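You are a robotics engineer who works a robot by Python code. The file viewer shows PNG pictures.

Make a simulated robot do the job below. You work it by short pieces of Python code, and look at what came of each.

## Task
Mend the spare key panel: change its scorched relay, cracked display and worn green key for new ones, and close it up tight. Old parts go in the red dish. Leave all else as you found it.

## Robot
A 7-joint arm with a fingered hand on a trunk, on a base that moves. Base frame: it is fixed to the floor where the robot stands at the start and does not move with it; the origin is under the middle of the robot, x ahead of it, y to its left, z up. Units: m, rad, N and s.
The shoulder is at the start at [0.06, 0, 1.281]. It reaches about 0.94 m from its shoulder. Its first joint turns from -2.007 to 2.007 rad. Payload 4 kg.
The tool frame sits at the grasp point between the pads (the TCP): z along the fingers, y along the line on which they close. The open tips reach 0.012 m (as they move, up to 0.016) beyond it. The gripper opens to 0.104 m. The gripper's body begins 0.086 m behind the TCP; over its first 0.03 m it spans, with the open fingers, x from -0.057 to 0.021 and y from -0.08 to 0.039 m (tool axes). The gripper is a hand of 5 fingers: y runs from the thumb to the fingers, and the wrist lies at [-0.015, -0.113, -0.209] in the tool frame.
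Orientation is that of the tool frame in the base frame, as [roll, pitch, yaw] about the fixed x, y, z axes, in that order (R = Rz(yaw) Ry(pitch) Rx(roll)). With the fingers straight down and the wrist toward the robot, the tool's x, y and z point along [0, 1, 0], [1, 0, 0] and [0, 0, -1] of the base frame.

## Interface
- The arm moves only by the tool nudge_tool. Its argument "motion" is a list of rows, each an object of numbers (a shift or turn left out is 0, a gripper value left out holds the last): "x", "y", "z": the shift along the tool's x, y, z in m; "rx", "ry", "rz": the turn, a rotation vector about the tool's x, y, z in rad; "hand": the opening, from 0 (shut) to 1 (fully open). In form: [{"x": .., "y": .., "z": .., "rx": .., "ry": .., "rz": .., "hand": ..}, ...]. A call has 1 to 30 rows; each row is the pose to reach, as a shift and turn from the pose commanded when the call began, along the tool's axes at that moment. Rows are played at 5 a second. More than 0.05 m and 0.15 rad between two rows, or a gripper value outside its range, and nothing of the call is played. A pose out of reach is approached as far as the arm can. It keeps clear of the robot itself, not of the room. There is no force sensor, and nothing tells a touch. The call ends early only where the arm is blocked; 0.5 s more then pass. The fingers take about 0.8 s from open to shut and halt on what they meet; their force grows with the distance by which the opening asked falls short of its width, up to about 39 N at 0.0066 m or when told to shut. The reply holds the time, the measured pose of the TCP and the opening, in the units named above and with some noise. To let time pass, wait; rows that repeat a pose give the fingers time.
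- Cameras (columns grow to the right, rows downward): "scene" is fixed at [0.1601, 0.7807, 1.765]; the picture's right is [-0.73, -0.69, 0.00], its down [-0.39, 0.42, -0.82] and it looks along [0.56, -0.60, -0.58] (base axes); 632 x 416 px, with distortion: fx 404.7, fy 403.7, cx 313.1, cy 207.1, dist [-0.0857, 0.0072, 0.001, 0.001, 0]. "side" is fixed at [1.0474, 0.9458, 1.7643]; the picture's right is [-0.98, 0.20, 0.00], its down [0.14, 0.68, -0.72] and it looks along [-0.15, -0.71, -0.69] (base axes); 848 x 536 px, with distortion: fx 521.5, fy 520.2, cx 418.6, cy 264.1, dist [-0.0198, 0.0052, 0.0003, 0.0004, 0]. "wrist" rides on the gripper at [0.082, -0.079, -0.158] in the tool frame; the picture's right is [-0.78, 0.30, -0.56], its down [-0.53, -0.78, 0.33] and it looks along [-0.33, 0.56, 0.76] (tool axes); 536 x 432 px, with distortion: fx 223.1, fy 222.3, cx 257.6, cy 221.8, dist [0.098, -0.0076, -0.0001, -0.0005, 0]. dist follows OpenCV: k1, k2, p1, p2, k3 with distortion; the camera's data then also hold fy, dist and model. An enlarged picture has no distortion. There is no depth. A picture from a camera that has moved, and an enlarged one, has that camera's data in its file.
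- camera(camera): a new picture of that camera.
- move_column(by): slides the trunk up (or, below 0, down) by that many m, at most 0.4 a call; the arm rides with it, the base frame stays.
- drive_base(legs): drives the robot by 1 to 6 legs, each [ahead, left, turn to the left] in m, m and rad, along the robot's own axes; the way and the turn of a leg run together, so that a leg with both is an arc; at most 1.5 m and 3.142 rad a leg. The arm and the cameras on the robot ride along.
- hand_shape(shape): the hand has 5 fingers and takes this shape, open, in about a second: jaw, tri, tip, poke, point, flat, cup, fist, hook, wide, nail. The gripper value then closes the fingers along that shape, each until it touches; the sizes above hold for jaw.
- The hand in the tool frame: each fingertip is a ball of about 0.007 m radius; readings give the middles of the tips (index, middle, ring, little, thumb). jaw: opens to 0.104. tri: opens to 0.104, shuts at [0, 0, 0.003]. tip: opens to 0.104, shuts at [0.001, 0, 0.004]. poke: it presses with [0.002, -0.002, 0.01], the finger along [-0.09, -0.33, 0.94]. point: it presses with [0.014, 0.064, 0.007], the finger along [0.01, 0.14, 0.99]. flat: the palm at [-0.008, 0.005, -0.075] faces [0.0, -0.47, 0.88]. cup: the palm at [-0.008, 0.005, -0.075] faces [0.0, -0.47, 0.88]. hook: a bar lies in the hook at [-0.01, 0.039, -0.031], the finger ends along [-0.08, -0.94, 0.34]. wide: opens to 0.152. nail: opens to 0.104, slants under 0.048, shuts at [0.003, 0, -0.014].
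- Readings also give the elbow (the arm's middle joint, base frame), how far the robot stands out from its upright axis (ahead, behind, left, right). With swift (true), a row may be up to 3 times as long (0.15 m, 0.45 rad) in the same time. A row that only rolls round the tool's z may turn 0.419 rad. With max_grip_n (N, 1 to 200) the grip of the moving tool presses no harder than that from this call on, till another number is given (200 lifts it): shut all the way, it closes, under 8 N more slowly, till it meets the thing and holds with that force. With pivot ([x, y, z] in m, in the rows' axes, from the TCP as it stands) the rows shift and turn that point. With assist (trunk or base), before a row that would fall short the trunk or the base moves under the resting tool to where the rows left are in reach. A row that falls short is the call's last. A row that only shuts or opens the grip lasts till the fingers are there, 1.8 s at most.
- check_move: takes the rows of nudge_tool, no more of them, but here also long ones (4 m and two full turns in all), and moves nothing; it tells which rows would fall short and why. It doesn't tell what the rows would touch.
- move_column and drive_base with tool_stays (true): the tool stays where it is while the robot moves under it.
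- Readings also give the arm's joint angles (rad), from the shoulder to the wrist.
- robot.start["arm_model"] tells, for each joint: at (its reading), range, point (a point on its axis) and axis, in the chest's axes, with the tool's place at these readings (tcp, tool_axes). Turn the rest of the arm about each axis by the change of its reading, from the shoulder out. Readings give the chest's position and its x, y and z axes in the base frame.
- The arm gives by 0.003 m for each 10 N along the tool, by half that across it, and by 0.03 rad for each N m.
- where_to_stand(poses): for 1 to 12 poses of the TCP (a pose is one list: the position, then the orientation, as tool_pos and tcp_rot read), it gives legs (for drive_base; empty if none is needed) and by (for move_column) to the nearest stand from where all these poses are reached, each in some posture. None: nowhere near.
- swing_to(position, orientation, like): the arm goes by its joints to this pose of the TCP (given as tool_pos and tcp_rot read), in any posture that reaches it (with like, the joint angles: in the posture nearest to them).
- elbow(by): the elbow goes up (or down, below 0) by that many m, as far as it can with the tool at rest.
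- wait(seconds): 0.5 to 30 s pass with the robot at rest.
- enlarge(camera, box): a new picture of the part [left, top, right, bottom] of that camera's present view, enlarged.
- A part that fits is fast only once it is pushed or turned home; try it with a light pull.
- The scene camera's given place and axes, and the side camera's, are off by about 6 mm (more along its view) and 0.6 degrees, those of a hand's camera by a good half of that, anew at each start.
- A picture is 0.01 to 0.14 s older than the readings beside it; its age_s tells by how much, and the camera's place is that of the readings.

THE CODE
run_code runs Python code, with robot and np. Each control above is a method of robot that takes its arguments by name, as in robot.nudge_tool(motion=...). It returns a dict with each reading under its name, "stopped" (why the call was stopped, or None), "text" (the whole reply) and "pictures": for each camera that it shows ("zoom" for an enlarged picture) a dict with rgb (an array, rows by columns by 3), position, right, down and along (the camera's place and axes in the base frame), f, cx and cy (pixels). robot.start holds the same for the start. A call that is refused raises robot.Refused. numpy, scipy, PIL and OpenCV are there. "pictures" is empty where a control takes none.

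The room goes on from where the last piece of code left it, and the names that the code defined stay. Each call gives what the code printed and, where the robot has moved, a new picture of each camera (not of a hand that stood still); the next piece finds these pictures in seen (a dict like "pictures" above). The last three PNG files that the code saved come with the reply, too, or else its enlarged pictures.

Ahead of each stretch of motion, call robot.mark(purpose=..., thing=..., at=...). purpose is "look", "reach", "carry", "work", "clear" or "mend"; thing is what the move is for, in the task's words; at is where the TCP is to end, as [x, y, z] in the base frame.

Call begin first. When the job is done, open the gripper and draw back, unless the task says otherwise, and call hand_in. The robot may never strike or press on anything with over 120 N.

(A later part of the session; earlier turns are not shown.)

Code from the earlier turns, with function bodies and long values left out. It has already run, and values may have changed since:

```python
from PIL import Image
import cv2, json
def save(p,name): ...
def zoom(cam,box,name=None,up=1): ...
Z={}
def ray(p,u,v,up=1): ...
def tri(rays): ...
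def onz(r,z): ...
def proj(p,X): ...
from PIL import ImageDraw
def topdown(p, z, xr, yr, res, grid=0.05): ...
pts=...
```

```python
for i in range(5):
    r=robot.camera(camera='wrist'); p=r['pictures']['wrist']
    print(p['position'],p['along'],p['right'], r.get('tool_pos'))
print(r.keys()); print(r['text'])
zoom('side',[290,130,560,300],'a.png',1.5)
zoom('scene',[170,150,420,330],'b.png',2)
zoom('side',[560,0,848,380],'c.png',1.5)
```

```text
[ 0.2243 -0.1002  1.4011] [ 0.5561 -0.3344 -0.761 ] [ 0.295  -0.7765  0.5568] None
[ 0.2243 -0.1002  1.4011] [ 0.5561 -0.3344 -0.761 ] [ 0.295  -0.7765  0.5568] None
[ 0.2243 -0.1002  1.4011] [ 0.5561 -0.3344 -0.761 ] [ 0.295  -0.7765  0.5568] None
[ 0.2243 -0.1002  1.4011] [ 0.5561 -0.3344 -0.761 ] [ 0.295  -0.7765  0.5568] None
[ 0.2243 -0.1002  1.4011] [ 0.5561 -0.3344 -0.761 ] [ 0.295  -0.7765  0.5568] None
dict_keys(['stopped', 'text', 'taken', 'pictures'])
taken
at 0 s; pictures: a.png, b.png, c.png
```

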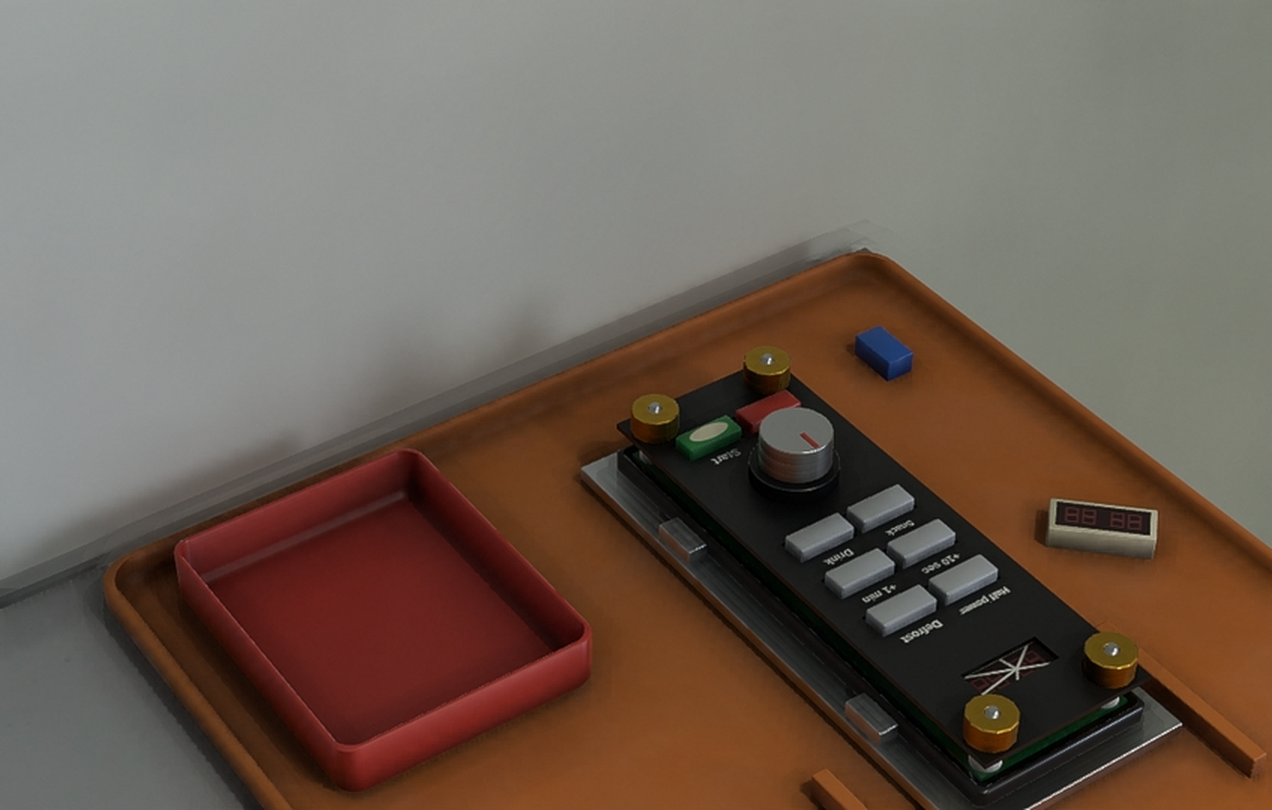

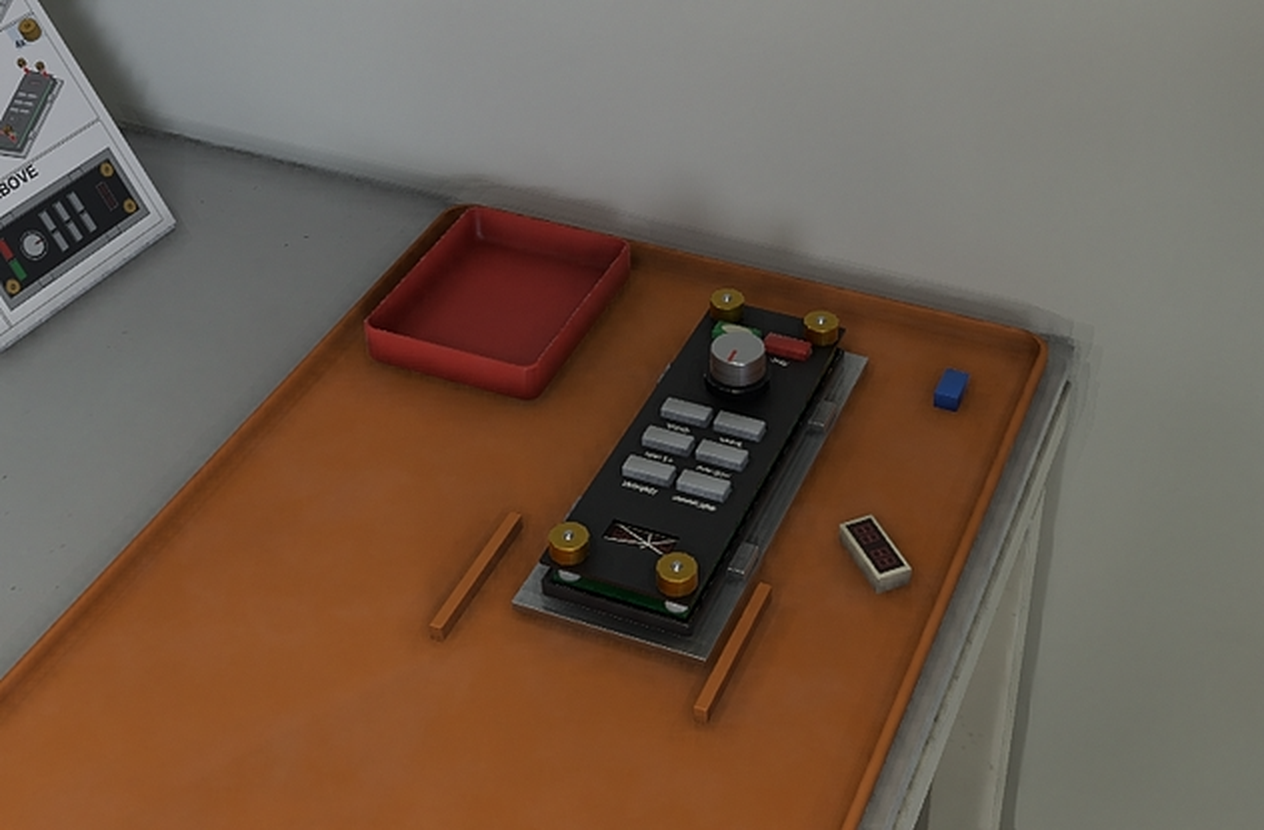

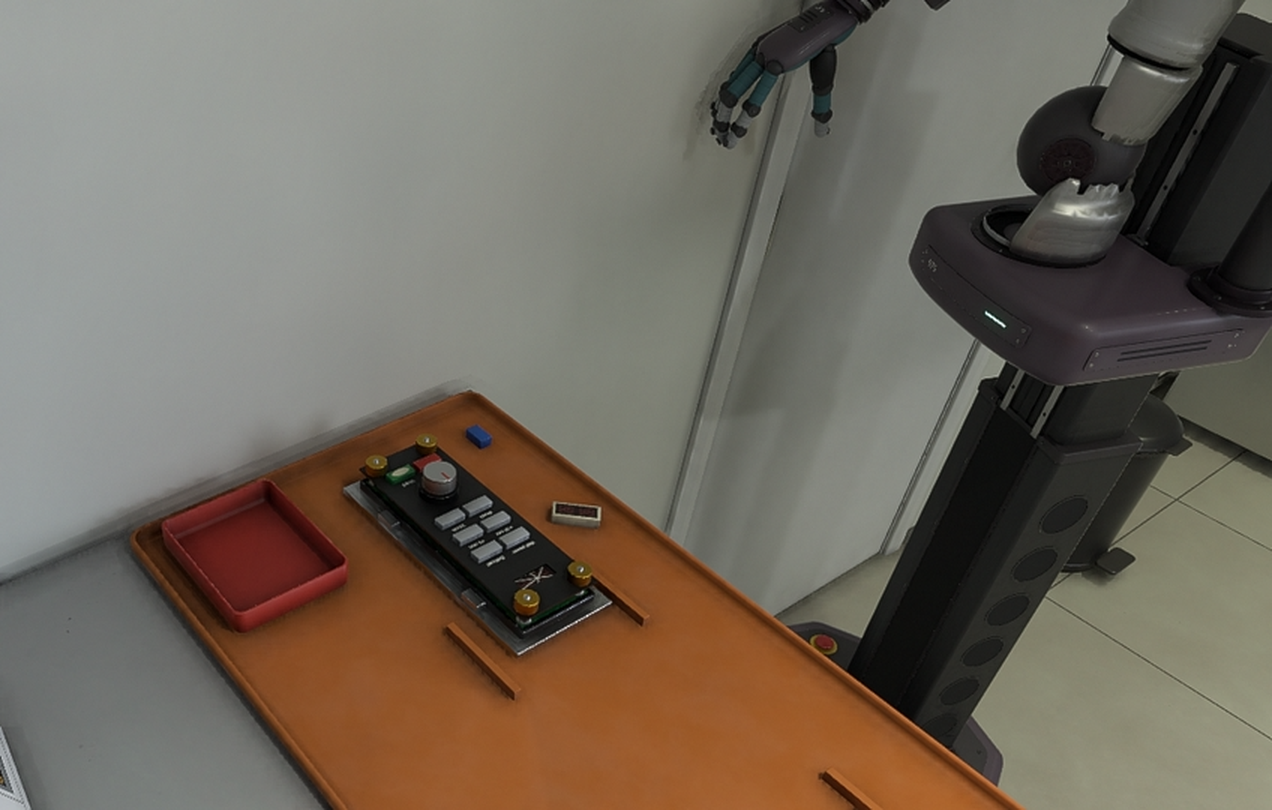

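```python
from scipy.spatial.transform import Rotation as Rot
H=0.381
Wd=np.array([np.cos(H),np.sin(H),0]); Ud=np.array([-np.sin(H),np.cos(H),0]); Zd=np.array([0,0,1.])
RT=np.stack([Wd,Ud,Zd],1)
def B(w,u=None,z=None):
    return RT@(np.array([w,u,z],float) if u is not None else np.asarray(w,float))
def T(X): return np.asarray(X)@RT
pw=robot.start['pictures']['wrist']
for uv in [(149,245),(141,275),(131,320),(108,420)]: print('floor/wall',T(onz(ray(pw,*uv),0)))
print('leg foot',T(onz(ray(pw,126,242),0)))
for uv in [(990,400),(987,800),(1005,150)]: print('table right edge',T(onz(ray(Z['w0'],*uv,2),0.985)))
for uv in [(0,478),(500,665)]: print('table front edge',T(onz(ray(Z['w0'],*uv,2),0.985)))
AM=robot.start['arm_model']
q0=np.array(AM['at']); PT=np.array(AM['point']); AX=np.array(AM['axis']); AX/=np.linalg.norm(AX,axis=1)[:,None]; RNG=np.array(AM['range'])
R0=Rot.from_matrix(np.array(AM['tool_axes']).T).as_matrix()
def fk(q):
    R=np.eye(3);t=np.zeros(3);ps=[];ax=[]
    for i in range(7):
        ps.append(R@PT[i]+t);ax.append(R@AX[i])
        Ri=Rot.from_rotvec(AX[i]*(q[i]-q0[i])).as_matrix()
        t=R@(PT[i]-Ri@PT[i])+t;R=R@Ri
    return R@np.array(AM['tcp'])+t,R@R0,np.array(ps),np.array(ax)
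def Rpsi(psi):
    a=H+psi; y=np.array([np.cos(a),np.sin(a),0]); z=np.array([0,0,-1.]); return np.stack([np.cross(y,z),y,z],1)
def ik(q,p,R,it=30):
    q=q.copy()
    for _ in range(it):
        pp,RR,ps,ax=fk(q)
        e=np.r_[p-pp,Rot.from_matrix(R@RR.T).as_rotvec()*0.3]
        if np.linalg.norm(e)<1e-5:break
        J=np.r_[np.cross(ax,pp-ps).T,ax.T*0.3]
        dq=J.T@np.linalg.solve(J@J.T+1e-4*np.eye(6),e)
        q=np.clip(q+dq*min(1,0.3/np.abs(dq).max()),RNG[:,0],RNG[:,1])
    return q,np.linalg.norm(e)
def sim(stand,hd,zc,path,q):
    Rc=Rot.from_euler('z',hd).as_matrix(); c=B(stand[0],stand[1],zc); out=[]
    for p,psi in path:
        q,e=ik(q,Rc.T@(B(p)-c),Rc.T@Rpsi(psi)); out.append((q,e,T(Rc@fk(q)[2][3]+c)))
    return out
def lin(a,b,n=15): return [(np.array(a[0])*(1-s)+np.array(b[0])*s,a[1]*(1-s)+b[1]*s) for s in np.linspace(0,1,n)[1:]]
for stand in [(0.25,0.0),(0.25,0.1)]:
    st=(np.array([stand[0]+0.3036,stand[1]-0.182,1.2415]),0)
    for nm,P in [('A',(0.797,-0.265,1.035)),('D',(0.73,-0.016,1.035))]:
        o=sim(stand,H,1.281,lin(st,(P,0)),q0); qn=o[-1][0]; print(stand,nm)
        for sg in (1,-1):
            o=sim(stand,H,1.281,[(P,sg*a) for a in np.arange(0,3.2,0.1)],qn)
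            for i in range(0,32,8): print('  %.1f'%(sg*i*0.1),o[i][0].round(2),'%.4f'%o[i][1],o[i][2].round(2))
```

```text
floor/wall [ 0.5743 -0.3659  0.    ]
floor/wall [ 0.4031 -0.3565  0.    ]
floor/wall [ 0.1838 -0.3555  0.    ]
floor/wall [-0.1848 -0.3572  0.    ]
leg foot [ 0.5747 -0.2536  0.    ]
table right edge [ 0.8299 -0.334   0.985 ]
table right edge [ 0.6088 -0.3451  0.985 ]
table right edge [ 1.0097 -0.3318  0.985 ]
table front edge [ 0.567  -0.0565  0.985 ]
table front edge [ 0.5752 -0.1799  0.985 ]
(0.25, 0.0) A
  0.0 [ 0.71  0.81  0.09  1.68  1.21  0.34 -1.77] 0.0000 [ 0.5  -0.17  1.52]
  0.8 [ 0.73  0.97  0.04  1.33  0.77  0.96 -2.01] 0.0000 [ 0.52 -0.19  1.48]
  1.6 [ 0.67  1.19  0.07  0.89  0.43  1.5  -2.36] 0.0000 [ 0.56 -0.2   1.41]
  2.4 [ 0.53  1.33  0.05  0.6   0.1   1.85 -2.91] 0.0000 [ 0.6  -0.17  1.37]
  0.0 [ 0.71  0.81  0.09  1.68  1.21  0.34 -1.77] 0.0000 [ 0.5  -0.17  1.52]
  -0.8 [ 0.87  0.86  0.55  1.77  1.36 -0.52 -1.34] 0.0000 [ 0.48 -0.2   1.51]
  -1.6 [ 0.68  0.95  0.54  1.55  1.78 -1.06 -0.97] 0.0000 [ 0.53 -0.18  1.48]
  -2.4 [ 0.58  1.13  0.52  1.14  2.16 -1.51 -0.62] 0.0000 [ 0.57 -0.17  1.43]
(0.25, 0.0) D
  0.0 [-0.03  0.58 -0.15  2.22  2.77  0.33 -2.81] 0.0000 [0.5  0.01 1.57]
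  0.8 [ 0.54  0.68  0.29  2.03  1.2   0.43 -2.25] 0.0000 [ 0.5  -0.11  1.55]
  1.6 [ 0.41  0.8   0.17  1.71  0.61  0.95 -2.33] 0.0000 [ 0.54 -0.1   1.52]
  2.4 [ 0.29  0.92  0.19  1.46  0.21  1.32 -2.63] 0.0000 [ 0.58 -0.08  1.49]
  0.0 [-0.03  0.58 -0.15  2.22  2.77  0.33 -2.81] 0.0000 [0.5  0.01 1.57]
  -0.8 [-0.86  0.82 -0.81  2.14  2.86 -0.06 -1.74] 0.0000 [0.48 0.19 1.52]
  -1.6 [-0.7   0.84 -0.6   1.85  2.86 -0.76 -1.08] 0.0000 [0.51 0.17 1.52]
  -2.4 [-0.23  0.87 -0.11  1.55  2.86 -1.28 -0.46] 0.0000 [0.57 0.06 1.51]
(0.25, 0.1) A
  0.0 [ 0.77  0.94 -0.04  1.41  1.04  0.55 -1.63] 0.0000 [ 0.51 -0.1   1.49]
  0.8 [ 0.82  1.15 -0.01  0.96  0.71  1.18 -1.96] 0.0000 [ 0.53 -0.13  1.42]
  1.6 [ 0.76  1.52 -0.    0.21  0.47  1.87 -2.32] 0.0000 [ 0.56 -0.14  1.3 ]
  2.4 [ 0.65  1.77 -0.08  0.03  0.16  2.01 -2.99] 0.1183 [ 0.58 -0.11  1.21]
  0.0 [ 0.77  0.94 -0.04  1.41  1.04  0.55 -1.63] 0.0000 [ 0.51 -0.1   1.49]
  -0.8 [ 0.33  0.92 -0.45  1.57  1.21  0.18 -0.84] 0.0000 [0.57 0.01 1.49]
  -1.6 [-0.17  1.42 -1.27  1.38  0.97  0.75  0.65] 0.0000 [0.65 0.16 1.33]
  -2.4 [-0.    1.57 -1.45  0.93  0.85  1.43  1.56] 0.0000 [0.66 0.1  1.28]
(0.25, 0.1) D
  0.0 [ 0.42  0.61  0.02  2.14  2.31  0.31 -2.67] 0.0000 [0.49 0.02 1.57]
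  0.8 [ 0.65  0.72  0.15  1.89  1.01  0.64 -2.21] 0.0000 [ 0.49 -0.04  1.54]
  1.6 [ 0.56  0.87  0.11  1.57  0.53  1.11 -2.41] 0.0000 [ 0.54 -0.04  1.51]
  2.4 [ 0.43  0.97  0.15  1.35  0.14  1.42 -2.77] 0.0000 [ 0.57 -0.02  1.48]
  0.0 [ 0.42  0.61  0.02  2.14  2.31  0.31 -2.67] 0.0000 [0.49 0.02 1.57]
  -0.8 [-0.51  0.78 -0.74  2.14  2.86  0.1  -2.01] 0.0000 [0.52 0.22 1.53]
  -1.6 [-0.53  0.85 -0.68  1.89  2.86 -0.59 -1.27] 0.0000 [0.54 0.23 1.51]
  -2.4 [-0.13  0.88 -0.26  1.57  2.86 -1.18 -0.66] 0.0000 [0.58 0.13 1.5 ]
at 0 s; pictures: none, as the robot has not moved
```

```python
def ik2(q,p,R):
    # elbow kept near the arm's vertical plane
    for _ in range(3):
        q,e=ik(q,p,R)
        pp,RR,ps,ax=fk(q); J=np.r_[np.cross(ax,pp-ps).T,ax.T*0.3]
        n=np.linalg.svd(J)[2][-1]; q=q-n*np.clip(n[2]*q[2]/(n[2]**2+0.02),-0.1,0.1)*0.3
    return ik(q,p,R)
def sim2(stand,hd,zc,path,q):
    Rc=Rot.from_euler('z',hd).as_matrix(); c=B(stand[0],stand[1],zc); out=[]
    for p,psi in path:
        q,e=ik2(q,Rc.T@(B(p)-c),Rc.T@Rpsi(psi)); out.append((q,e,T(Rc@fk(q)[2][3]+c)))
    return out
for stand,zc in [((0.24,0.0),1.16),((0.24,0.0),1.08)]:
    st=(np.array([stand[0]+0.3036,stand[1]-0.182,1.2415-1.281+zc]),0)
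    for nm,P in [('A',(0.797,-0.255,1.035)),('D',(0.73,-0.01,1.035)),('key',(0.995,0.32,1.01)),('dish',(0.93,-0.22,1.03))]:
        o=sim2(stand,H,zc,lin(st,(P,0)),q0); qn=o[-1][0]; print(stand,zc,nm)
        for sg in (1,-1):
            o=sim2(stand,H,zc,[(P,sg*a) for a in np.arange(0,3.3,0.1)],qn)
            for i in range(0 if sg>0 else 8,33 if nm in 'AD' else 17,8): print('  %.1f'%(sg*i*0.1),o[i][0].round(2),'%.4f'%o[i][1],o[i][2].round(2))
```

```text
(0.24, 0.0) 1.16 A
  0.0 [ 0.61  0.57 -0.    1.64  0.79  0.51 -1.23] 0.0000 [ 0.45 -0.11  1.45]
  0.8 [ 0.68  0.77  0.01  1.3   0.72  1.12 -1.82] 0.0000 [ 0.49 -0.15  1.41]
  1.6 [ 0.62  1.02  0.    0.84  0.5   1.69 -2.26] 0.0000 [ 0.54 -0.17  1.34]
  2.4 [ 0.52  1.19  0.09  0.51  0.1   2.01 -2.84] 0.0217 [ 0.58 -0.16  1.29]
  3.2 [ 0.68  1.27  1.11  0.68 -1.1   2.01 -3.  ] 0.1054 [ 0.56 -0.21  1.26]
  -0.8 [-0.01  0.59 -0.57  1.73  0.21  0.3   0.23] 0.0000 [0.49 0.   1.45]
  -1.6 [-0.2   0.78 -0.74  1.5  -0.16  0.81  1.38] 0.0000 [0.54 0.05 1.41]
  -2.4 [ 0.11  0.92 -0.35  1.08 -0.3   1.49  2.1 ] 0.0000 [ 0.58 -0.03  1.37]
  -3.2 [ 0.38  1.12 -0.    0.64 -0.21  1.99  2.79] 0.0000 [ 0.59 -0.12  1.31]
(0.24, 0.0) 1.16 D
  0.0 [ 0.07  0.23 -0.01  2.16  0.44  0.11 -0.5 ] 0.0000 [ 0.38 -0.01  1.5 ]
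  0.8 [ 0.45  0.37  0.21  1.98  0.86  0.65 -1.73] 0.0000 [ 0.41 -0.06  1.49]
  1.6 [ 0.27  0.56  0.01  1.66  0.66  1.22 -2.19] 0.0000 [ 0.48 -0.05  1.46]
  2.4 [ 0.15  0.71  0.01  1.4   0.34  1.58 -2.63] 0.0000 [ 0.53 -0.03  1.42]
  3.2 [ 0.22  0.78  0.39  1.34 -0.21  1.72 -3.  ] 0.0001 [ 0.54 -0.05  1.41]
  -0.8 [-1.08  0.53 -1.09  2.07 -0.13  0.4   1.06] 0.0000 [0.38 0.16 1.46]
  -1.6 [-0.85  0.63 -0.8   1.78 -0.24  1.02  1.87] 0.0000 [0.44 0.15 1.44]
  -2.4 [-0.4   0.69 -0.36  1.48 -0.17  1.52  2.51] 0.0000 [0.51 0.09 1.43]
  -3.2 [-0.26  0.79 -0.43  1.33  0.25  1.73  3.  ] 0.0001 [0.54 0.06 1.41]
(0.24, 0.0) 1.16 key
  0.0 [-0.48  1.14  0.01  0.68 -0.42  0.77  0.7 ] 0.0000 [0.58 0.15 1.31]
  0.8 [-0.31  1.19  0.15  0.59  0.2   0.79 -0.58] 0.0000 [0.61 0.1  1.29]
  1.6 [-0.29  1.8   0.02  0.03  0.65  1.91 -0.99] 0.3871 [0.63 0.1  1.08]
  -0.8 [-0.57  1.64 -0.01  0.03 -0.63  1.67  1.25] 0.1937 [0.59 0.19 1.14]
  -1.6 [-0.52  1.94 -0.07  0.03 -0.61  2.01  1.59] 0.4407 [0.58 0.16 1.03]
(0.24, 0.0) 1.16 dish
  0.0 [ 0.42  0.82 -0.01  1.22  0.5   0.55 -0.78] 0.0000 [ 0.53 -0.11  1.4 ]
  0.8 [ 0.51  1.06  0.01  0.78  0.66  1.2  -1.52] 0.0000 [ 0.57 -0.15  1.33]
  1.6 [ 0.46  1.69  0.04  0.03  0.62  2.01 -1.74] 0.2112 [ 0.61 -0.15  1.12]
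  -0.8 [ 0.03  0.84 -0.41  1.26 -0.06  0.53  0.62] 0.0000 [ 0.56 -0.01  1.39]
  -1.6 [ 0.05  1.02 -0.28  0.89 -0.43  1.18  1.57] 0.0000 [ 0.6  -0.02  1.34]
(0.24, 0.0) 1.08 A
  0.0 [ 0.61  0.45 -0.    1.56  0.6   0.66 -1.  ] 0.0000 [ 0.43 -0.09  1.39]
  0.8 [ 0.68  0.68  0.01  1.21  0.67  1.26 -1.69] 0.0000 [ 0.47 -0.14  1.35]
  1.6 [ 0.62  0.95  0.01  0.73  0.52  1.85 -2.17] 0.0000 [ 0.53 -0.17  1.28]
  2.4 [ 0.51  1.25  0.2   0.13  0.03  2.01 -2.78] 0.1444 [ 0.59 -0.16  1.19]
  3.2 [ 0.59  1.17  0.98  0.49 -0.99  2.01 -3.  ] 0.1678 [ 0.57 -0.18  1.22]
  -0.8 [ 0.21  0.41 -0.27  1.65 -0.23  0.5   0.54] 0.0000 [ 0.44 -0.03  1.4 ]
  -1.6 [ 0.21  0.55 -0.1   1.42 -0.65  1.09  1.59] 0.0000 [ 0.48 -0.04  1.38]
  -2.4 [ 0.28  0.81 -0.01  0.99 -0.54  1.7   2.14] 0.0000 [ 0.54 -0.07  1.32]
  -3.2 [ 0.31  1.1  -0.29  0.47 -0.02  2.01  2.67] 0.0678 [ 0.6  -0.1   1.24]
(0.24, 0.0) 1.08 D
  0.0 [ 0.08  0.06  0.    2.07  0.13  0.37 -0.18] 0.0000 [ 0.32 -0.    1.43]
  0.8 [ 0.28  0.21  0.    1.89  0.77  0.86 -1.54] 0.0000 [ 0.37 -0.02  1.42]
  1.6 [ 0.27  0.44  0.01  1.58  0.62  1.38 -2.07] 0.0000 [ 0.44 -0.04  1.4 ]
  2.4 [ 0.15  0.61  0.01  1.31  0.35  1.76 -2.57] 0.0000 [ 0.5  -0.03  1.37]
  3.2 [ 0.24  0.69  0.44  1.25 -0.2   1.9  -3.  ] 0.0002 [ 0.52 -0.05  1.35]
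  -0.8 [-0.18  0.14  0.    1.98 -0.78  0.79  1.48] 0.0000 [0.35 0.01 1.43]
  -1.6 [-0.25  0.36 -0.    1.7  -0.64  1.34  2.08] 0.0000 [0.42 0.03 1.41]
  -2.4 [-0.16  0.56 -0.01  1.4  -0.34  1.73  2.59] 0.0000 [0.48 0.03 1.38]
  -3.2 [-0.29  0.7  -0.49  1.25  0.23  1.91  3.  ] 0.0001 [0.52 0.06 1.35]
(0.24, 0.0) 1.08 key
  0.0 [-0.48  1.08  0.    0.57 -0.36  0.94  0.61] 0.0000 [0.57 0.14 1.25]
  0.8 [-0.34  1.14  0.04  0.46  0.28  0.97 -0.54] 0.0000 [0.6  0.11 1.23]
  1.6 [-0.3   1.77  0.03  0.03  0.67  2.01 -0.83] 0.4413 [0.63 0.1  1.01]
  -0.8 [-0.57  1.6  -0.01  0.03 -0.65  1.86  1.1 ] 0.2740 [0.59 0.19 1.07]
  -1.6 [-0.5   1.86 -0.1   0.03 -0.61  2.01  1.51] 0.4470 [0.59 0.16 0.98]
(0.24, 0.0) 1.08 dish
  0.0 [ 0.42  0.73 -0.    1.14  0.39  0.71 -0.65] 0.0000 [ 0.51 -0.1   1.34]
  0.8 [ 0.51  1.    0.01  0.66  0.63  1.34 -1.41] 0.0000 [ 0.56 -0.14  1.27]
  1.6 [ 0.45  1.63  0.07  0.03  0.63  2.01 -1.62] 0.2401 [ 0.61 -0.15  1.06]
  -0.8 [ 0.15  0.72 -0.21  1.18 -0.27  0.71  0.69] 0.0000 [ 0.53 -0.03  1.34]
  -1.6 [ 0.16  0.93 -0.02  0.78 -0.64  1.37  1.54] 0.0000 [ 0.58 -0.05  1.29]
at 0 s; pictures: none, as the robot has not moved
```

```python
LOG=[]
def show(r):
    p=np.array(r['tool_pos']);R=Rot.from_euler('xyz',r['tcp_rot']).as_matrix()
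    psi=np.arctan2(R[1,1],R[0,1])-H
    print('t=%.1f T'%r['clock'],T(p),'psi %.4f'%psi,'tilt',T(R[:,2])[:2],'gap',r['finger_gap'],'stop',r['stopped'],'q',np.round(r['joint angles'],2))
th=0.381; d=B(0.255,0.07,0)[:2]-np.array([0.0042,0.0018])
V=np.array([[np.sin(th),-(1-np.cos(th))],[1-np.cos(th),np.sin(th)]])/th
al=np.linalg.solve(V,d); print(al)
Z['w0a']=zoom('wrist',[130,0,220,72]); Z['w0b']=zoom('wrist',[60,0,150,72])
robot.mark(purpose='reach',thing='key panel',at=B(0.56,-0.11,1.24).tolist())
r=robot.drive_base(legs=[[float(al[0]),float(al[1]),th]]); show(r); print(r['text']); LOG.append(r)
r=robot.move_column(by=-0.19,tool_stays=True); show(r); print(r['text']); LOG.append(r)
```

```text
[0.2341 0.1168]
t=2.3 T [ 0.5584 -0.1085  1.2414] psi -0.0008 tilt [-0.0006  0.    ] gap 0.1038 stop None q [ 0.88 -0.2  -0.09  2.28  0.74  0.8  -1.43]
clock: 2.3
tool_pos: [0.5587, 0.1069, 1.2414]
tcp_rot: [-3.141, 0.0, 1.951]
finger_gap: 0.1038
shape: jaw
fingertips: [[0.0067, 0.0588, 0.0026], [-0.0109, 0.0597, 0.0039], [-0.0279, 0.059, -0.0002], [-0.0423, 0.0572, -0.0183], [0.0001, -0.0595, 0.0009]]
joint angles: [0.885, -0.197, -0.086, 2.283, 0.735, 0.803, -1.429]
elbow: [0.2048, 0.2164, 1.625]
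trunk travel left (down, up): [-0.861, 0.129]
robot x, y, heading: [0.2074, 0.1579, 0.377]
stands out: [0.381, 0.276, 0.276, 0.276]
chest position: [0.208, 0.1614, 1.2815]
chest axes: [[0.9282, 0.3721, -0.0004], [-0.3721, 0.9282, -0.0005], [0.0002, 0.0006, 1.0]]
t=4.3 T [ 0.5586 -0.1081  1.2418] psi -0.0008 tilt [-0.0006 -0.002 ] gap 0.1038 stop None q [ 0.92 -0.3  -0.04  2.1   0.6   1.03 -1.2 ]
clock: 4.3
tool_pos: [0.5587, 0.1074, 1.2418]
tcp_rot: [-3.141, 0.002, 1.951]
finger_gap: 0.1038
shape: jaw
fingertips: [[0.0067, 0.0588, 0.0026], [-0.0109, 0.0597, 0.0039], [-0.0279, 0.059, -0.0002], [-0.0423, 0.0572, -0.0183], [0.0001, -0.0595, 0.0009]]
joint angles: [0.922, -0.305, -0.045, 2.1, 0.597, 1.033, -1.199]
elbow: [0.1746, 0.239, 1.5282]
out of reach, approached as far as the arm can: row 1
trunk travel left (down, up): [-0.775, 0.215]
robot x, y, heading: [0.2076, 0.1581, 0.377]
stands out: [0.381, 0.276, 0.276, 0.276]
chest position: [0.2078, 0.1612, 1.196]
chest axes: [[0.9282, 0.3721, -0.0002], [-0.3721, 0.9282, -0.0005], [0.0, 0.0005, 1.0]]
at 4 s; pictures: scene, wrist, side, 027_zoom.png, 028_zoom.png
```

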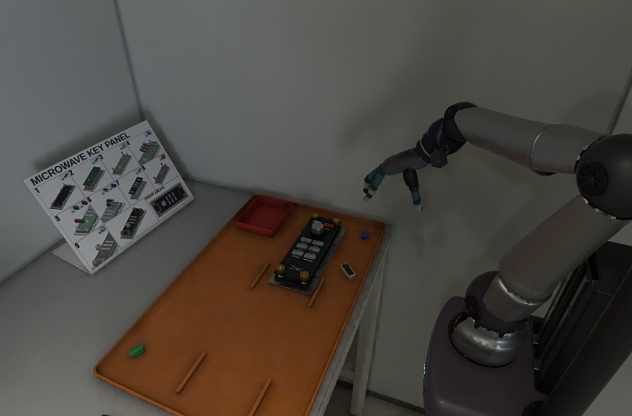

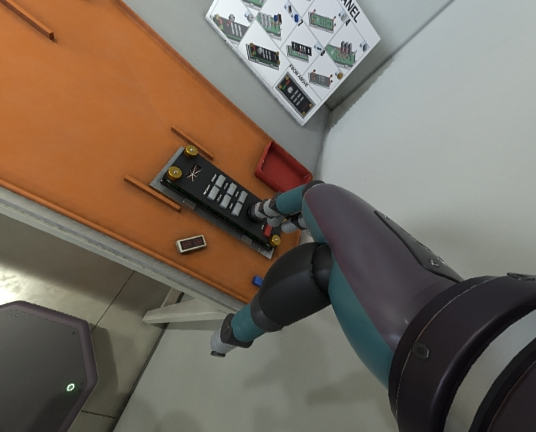

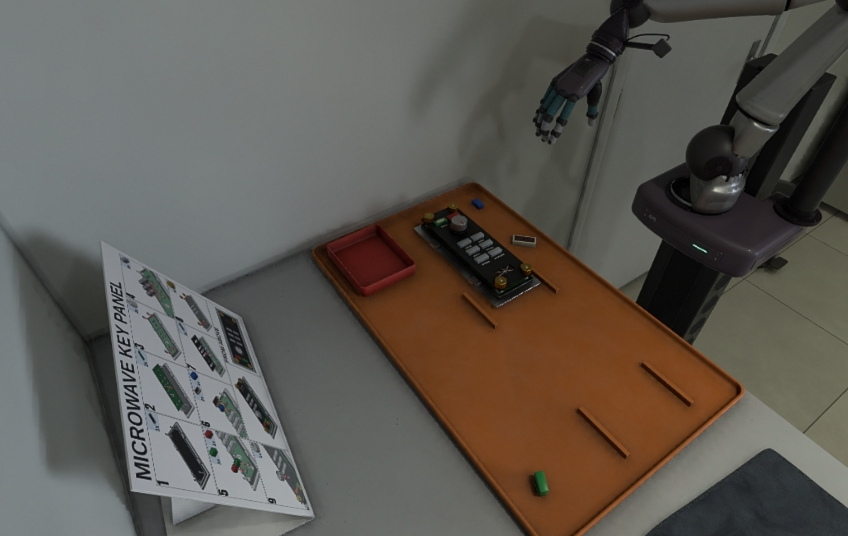

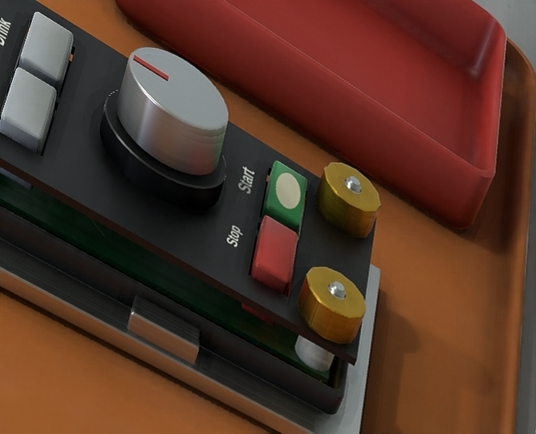

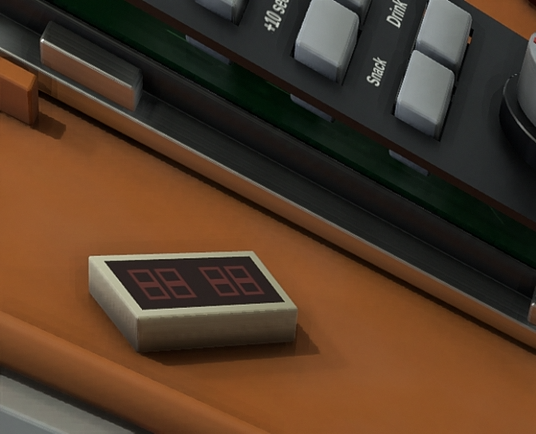

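```python
import os,glob
SZ={'wrist':(536,432),'scene':(632,416),'side':(848,536)}
CORR={c:np.zeros(6) for c in SZ}   # camera-frame rotvec, translation
def Rof(p): return Rot.from_matrix(np.stack([p['right'],p['down'],p['along']],1)).as_matrix()
def corrected(p,cam,corr=None):
    c=CORR[cam] if corr is None else corr
    R=Rof(p); q=dict(p); R2=R@Rot.from_rotvec(c[:3]).as_matrix()
    q['position']=np.array(p['position'])+R@c[3:]; q['right'],q['down'],q['along']=R2.T
    return q
def view(cam,XT,size=0.1,px=700,asp=1.0,up=None,mag=6):
    """virtual upright pinhole view of table-frame point XT, made from enlarged tiles"""
    raw=robot.camera(camera=cam)['pictures'][cam]; pc=corrected(raw,cam)
    X=B(XT); o=pc['position']; a=X-o; dist=np.linalg.norm(a); a/=dist
    upv=Zd if up is None else B(up)
    rt=np.cross(a,upv); rt/=np.linalg.norm(rt); dn=np.cross(a,rt)
    Wp,Hp=int(px*asp),px; f=px*dist/size
    v={'position':o,'right':rt,'down':dn,'along':a,'f':f,'cx':(Wp-1)/2,'cy':(Hp-1)/2,'cam':cam,'raw':{k:raw[k] for k in ('position','right','down','along')}}
    v['Rloc']=Rof(pc).T@np.stack([rt,dn,a],1)
    uu,vv=np.meshgrid(np.arange(Wp),np.arange(Hp))
    P=o+a+((uu-v['cx'])/f)[...,None]*rt+((vv-v['cy'])/f)[...,None]*dn
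    uv=proj(pc,P); w,h=SZ[cam]
    img=np.zeros((Hp,Wp,3),np.float32); best=np.full((Hp,Wp),-1e9)
    inb=(uv[...,0]>0)&(uv[...,0]<w-1)&(uv[...,1]>0)&(uv[...,1]<h-1)
    if not inb.any(): v['rgb']=img.astype(np.uint8); return v
    l,t=uv[inb].min(0)-1; r_,b=uv[inb].max(0)+1
    dens=np.linalg.norm(uv[Hp//2,Wp//2+1]-uv[Hp//2,Wp//2]); m=float(np.clip(1.2/dens,1.5,mag))
    tw,th=w/m,h/m
    nx=max(1,int(np.ceil((r_-l-tw*0.94)/(tw*0.85)))+1); ny=max(1,int(np.ceil((b-t-th*0.94)/(th*0.85)))+1)
    xs=np.linspace(l+tw*0.47,r_-tw*0.47,nx) if nx>1 else [(l+r_)/2]; ys=np.linspace(t+th*0.47,b-th*0.47,ny) if ny>1 else [(t+b)/2]
    for cx in xs:
        for cy in ys:
            cx_=np.clip(cx,tw/2,w-tw/2); cy_=np.clip(cy,th/2,h-th/2)
            if not ((abs(uv[...,0]-cx_)<tw/2)&(abs(uv[...,1]-cy_)<th/2)).any(): continue
            z=robot.enlarge(camera=cam,box=[float(cx_-tw/2),float(cy_-th/2),float(cx_+tw/2),float(cy_+th/2)])['pictures']['zoom']
            q=proj(corrected(z,cam),P).astype(np.float32); hh,ww=z['rgb'].shape[:2]
            sc=np.minimum(np.minimum(q[...,0],ww-1-q[...,0]),np.minimum(q[...,1],hh-1-q[...,1]))
            im=cv2.remap(z['rgb'],q[...,0],q[...,1],cv2.INTER_CUBIC); k=(sc>best)&(sc>=0)
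            img[k]=im[k]; best[k]=sc[k]
    v['rgb']=img.astype(np.uint8); return v
def recal(v,corr=None):
    pc=corrected(v['raw'],v['cam'],corr); q=dict(v); q['position']=pc['position']; q['right'],q['down'],q['along']=(Rof(pc)@v['Rloc']).T; return q
def gam(a,g=0.7): return (255*(a/255.)**g).astype(np.uint8)
def out(v,name,marks=(),lines=(),g=0.75):
    im=Image.fromarray(gam(v['rgb'],g)); d=ImageDraw.Draw(im); v=recal(v)
    for m in marks:
        u,w=proj(v,B(m)); d.line([(u-5,w),(u+5,w)],fill=(255,0,255)); d.line([(u,w-5),(u,w+5)],fill=(255,0,255))
    for L in lines:
        d.line([tuple(proj(v,B(m))) for m in L],fill=(0,255,255))
    if name: im.save(name)
    return im
VW={}
import time; t=time.time()
VW['w1']=view('wrist',(0.75,-0.13,1.03),0.22,900,1.55); out(VW['w1'],'a.png'); print(time.time()-t)
VW['s0']=view('side',(0.75,-0.14,1.02),0.26,900,1.4); out(VW['s0'],'b.png')
VW['c0']=view('scene',(0.75,-0.14,1.02),0.26,900,1.3); out(VW['c0'],'c.png'); print(time.time()-t)
```

```text
19.501028776168823
38.37088179588318
at 4 s; pictures: a.png, b.png, c.png
```

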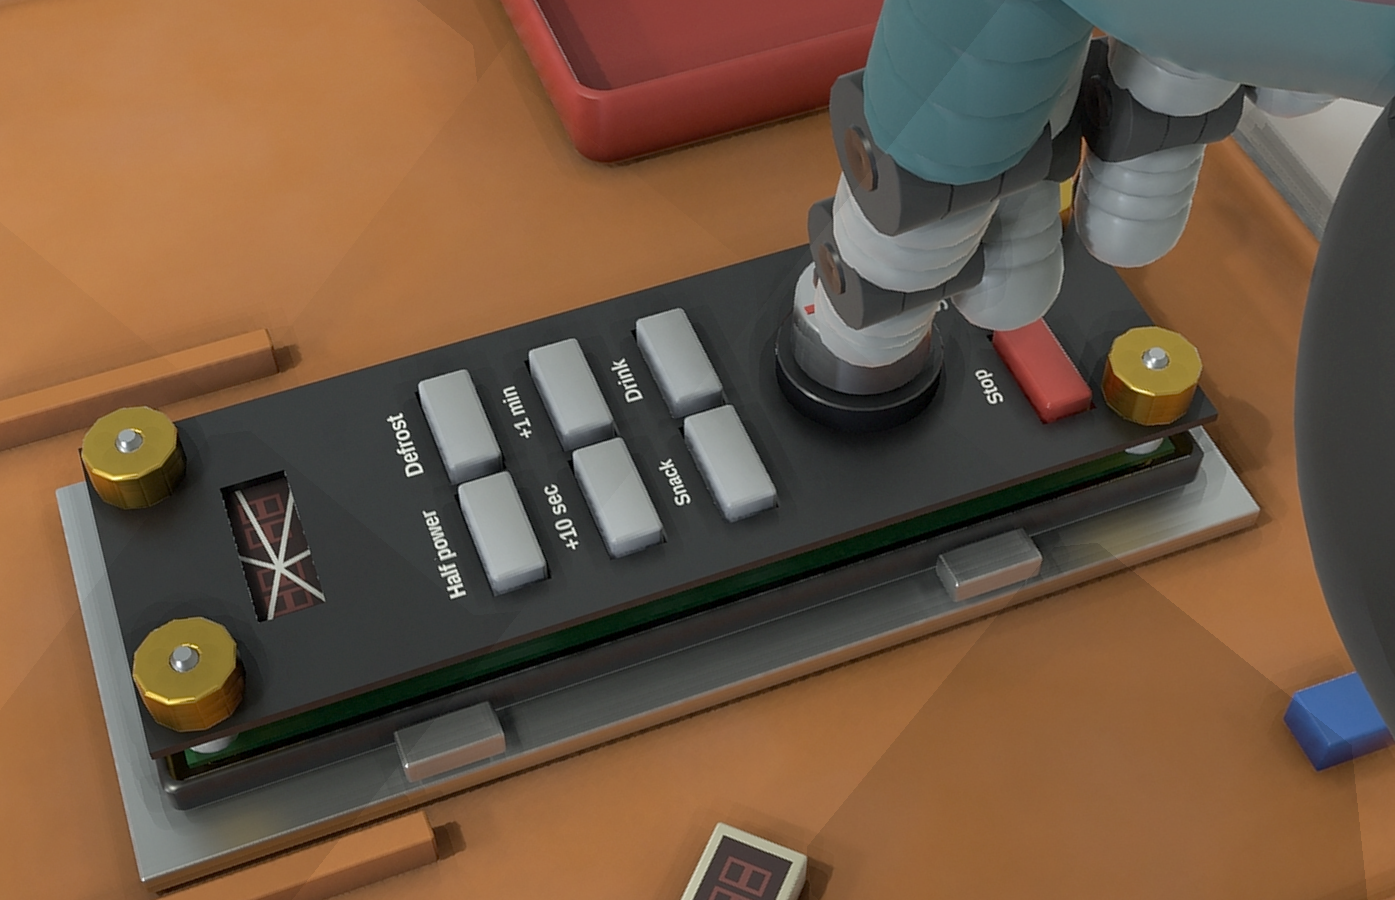

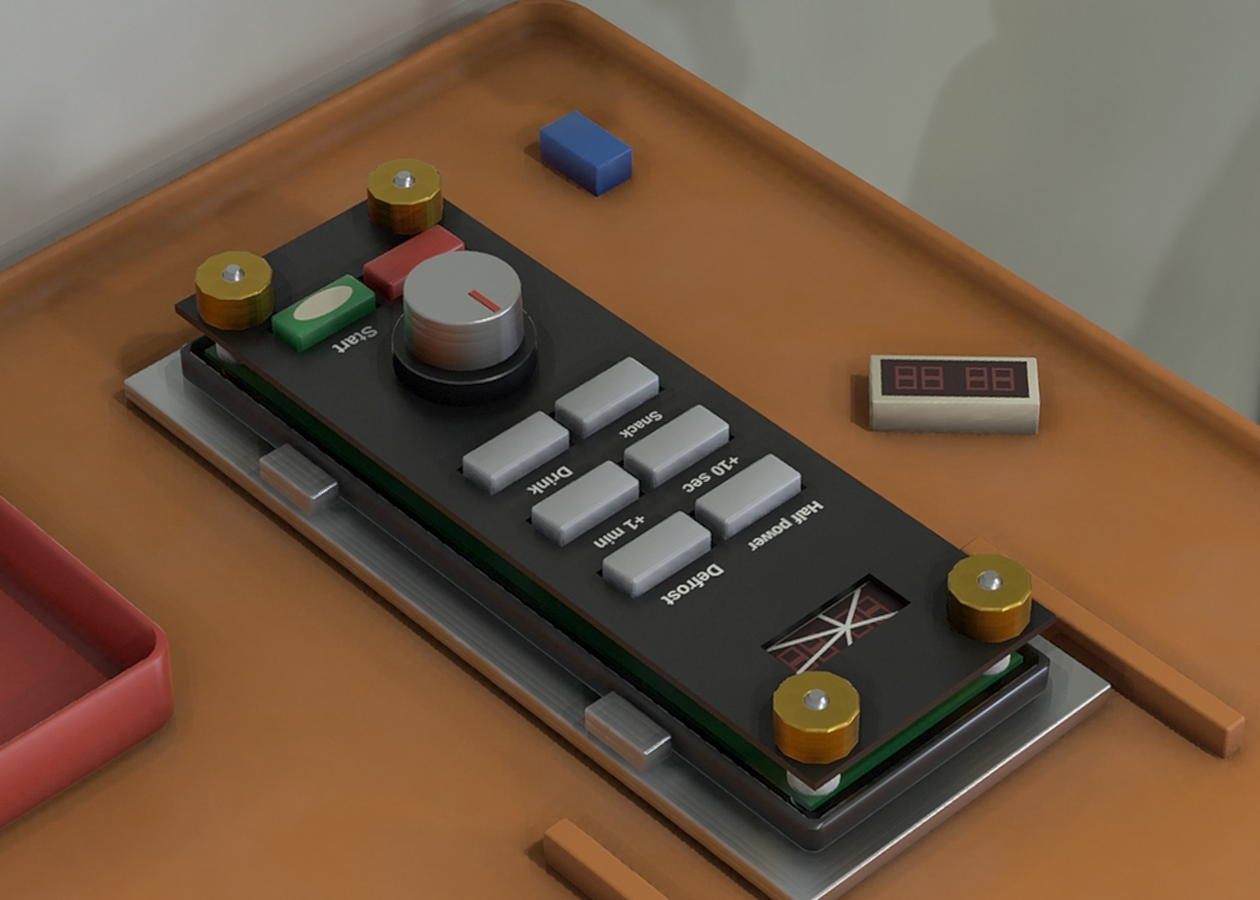

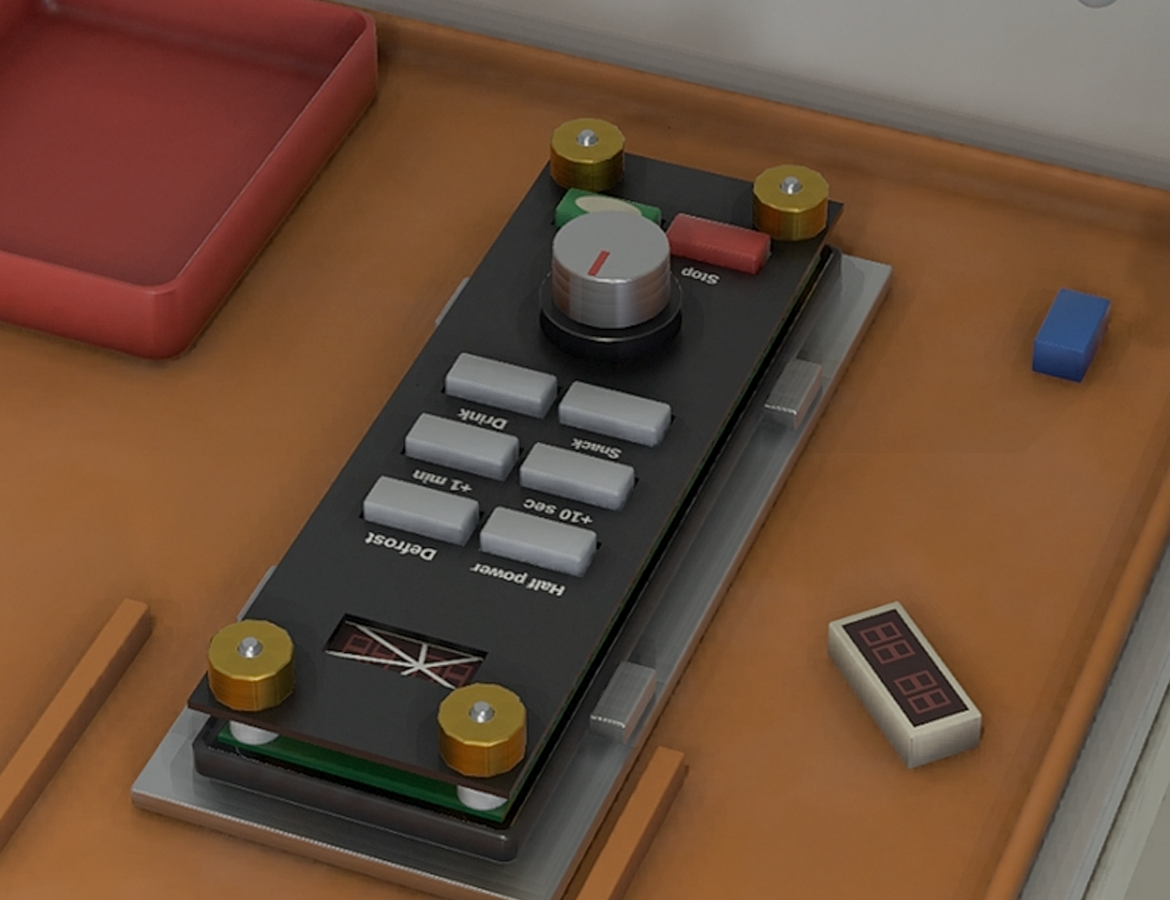

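```python
VW['w1d']=view('wrist',(0.64,-0.10,1.0),0.08,500)
VW['w1r']=view('wrist',(0.80,0.30,1.0),0.35,800,1.0,mag=4)
VW['w1sheet']=view('wrist',(1.35,0.13,1.12),0.45,900,1.2)
VW['w1']['reading']=r
class S: pass
st=S()
def pose_of(r): return T(np.array(r['tool_pos'])),Rot.from_euler('xyz',r['tcp_rot']).as_matrix()
st.p,st.R=pose_of(r); st.hand=1.0; st.last=r
def psi_of(R): return (np.arctan2(R[1,1],R[0,1])-H+np.pi)%(2*np.pi)-np.pi
def rows_for(poses):
    rows=[]
    for p,R,h in poses:
        d=st.R.T@B(np.array(p)-st.p); rv=Rot.from_matrix(st.R.T@R).as_rotvec()
        row=dict(zip(['x','y','z','rx','ry','rz'],[round(float(a),6) for a in np.r_[d,rv]]))
        if h is not None: row['hand']=float(np.clip(h,0,1))
        rows.append(row)
    return rows
def play(poses,free=True,quiet=False,**kw):
    """poses: list of (p in table frame, R, hand or None)"""
    r=robot.nudge_tool(motion=rows_for(poses),**kw); LOG.append({k:v for k,v in r.items() if k!='pictures'}); st.last=r
    st.p=np.array(poses[-1][0],float); st.R=poses[-1][1]
    for q in poses:
        if q[2] is not None: st.hand=q[2]
    p,R=pose_of(r); e=p-st.p; er=T(Rot.from_matrix(R@st.R.T).as_rotvec())
    if not quiet:
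        show(r); print('   err mm',(e*1000).round(1),'mrad',(er*1000).round(1))
    for line in r['text'].split('\n'):
        if any(k in line for k in ('reach','block','short','stop')): print('   !!',line)
    return r
def path(wps,v=0.035,wv=0.13,smooth=True):
    """wps: (p,psi or R,hand or None[,v]); corners are rounded by the arm's own lag"""
    out_=[]; p0,R0_,h0=st.p.copy(),st.R.copy(),st.hand
    for wp in wps:
        p1=np.array(wp[0],float); R1=Rpsi(wp[1]) if np.isscalar(wp[1]) else wp[1]; h1=wp[2] if len(wp)>2 else None
        vv=wp[3] if len(wp)>3 else v
        rv=Rot.from_matrix(R0_.T@R1).as_rotvec()
        n=max(1,int(np.ceil(max(np.linalg.norm(p1-p0)/vv,np.linalg.norm(rv)/wv)-1e-6)))
        for i in range(1,n+1):
            s=i/n
            out_.append((p0+(p1-p0)*s,R0_@Rot.from_rotvec(rv*s).as_matrix(),None if h1 is None else h0+(h1-h0)*s))
        p0,R0_=p1,R1
        if h1 is not None: h0=h1
    return out_
def go(wps,v=0.035,wv=0.13,**kw):
    P=path(wps,v,wv)
    while P:
        r=play(P[:30],**kw); P=P[30:]
        if r['stopped']: break
    return r
robot.mark(purpose='reach',thing='knob',at=B(0.763,-0.185,1.04).tolist())
r=robot.hand_shape(shape='tri'); print(r['fingertips'],r['finger_gap'])
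r=go([((0.755,-0.183,1.235),0.0,0.62)]); print(r['fingertips'])
VW['w2']=view('wrist',(0.76,-0.14,1.03),0.26,1000,1.2,up=(1,0,0)); out(VW['w2'],'a.png')
out(VW['w1r'],'b.png'); out(VW['w1sheet'],'c.png')
```

```text
[[0.0083, 0.0579, 0.0033], [-0.0092, 0.0593, 0.0041], [-0.0245, -0.0068, -0.0522], [-0.0356, -0.0091, -0.0536], [0.0001, -0.0595, 0.0009]] 0.102
t=8.0 T [ 0.7519 -0.1841  1.234 ] psi -0.0008 tilt [-0.0026  0.    ] gap 0.0645 stop None q [ 0.76  0.24  0.08  1.59  0.51  0.85 -0.94]
   err mm [-3.1 -1.1 -1. ] mrad [ 0.   2.6 -0.8]
[[0.008, 0.039, 0.004], [-0.0091, 0.0385, 0.0039], [-0.0247, -0.0078, -0.0553], [-0.0365, -0.0089, -0.0618], [-0.0004, -0.0397, 0.0032]]
at 8 s; pictures: scene, wrist, side, a.png, b.png, c.png
```

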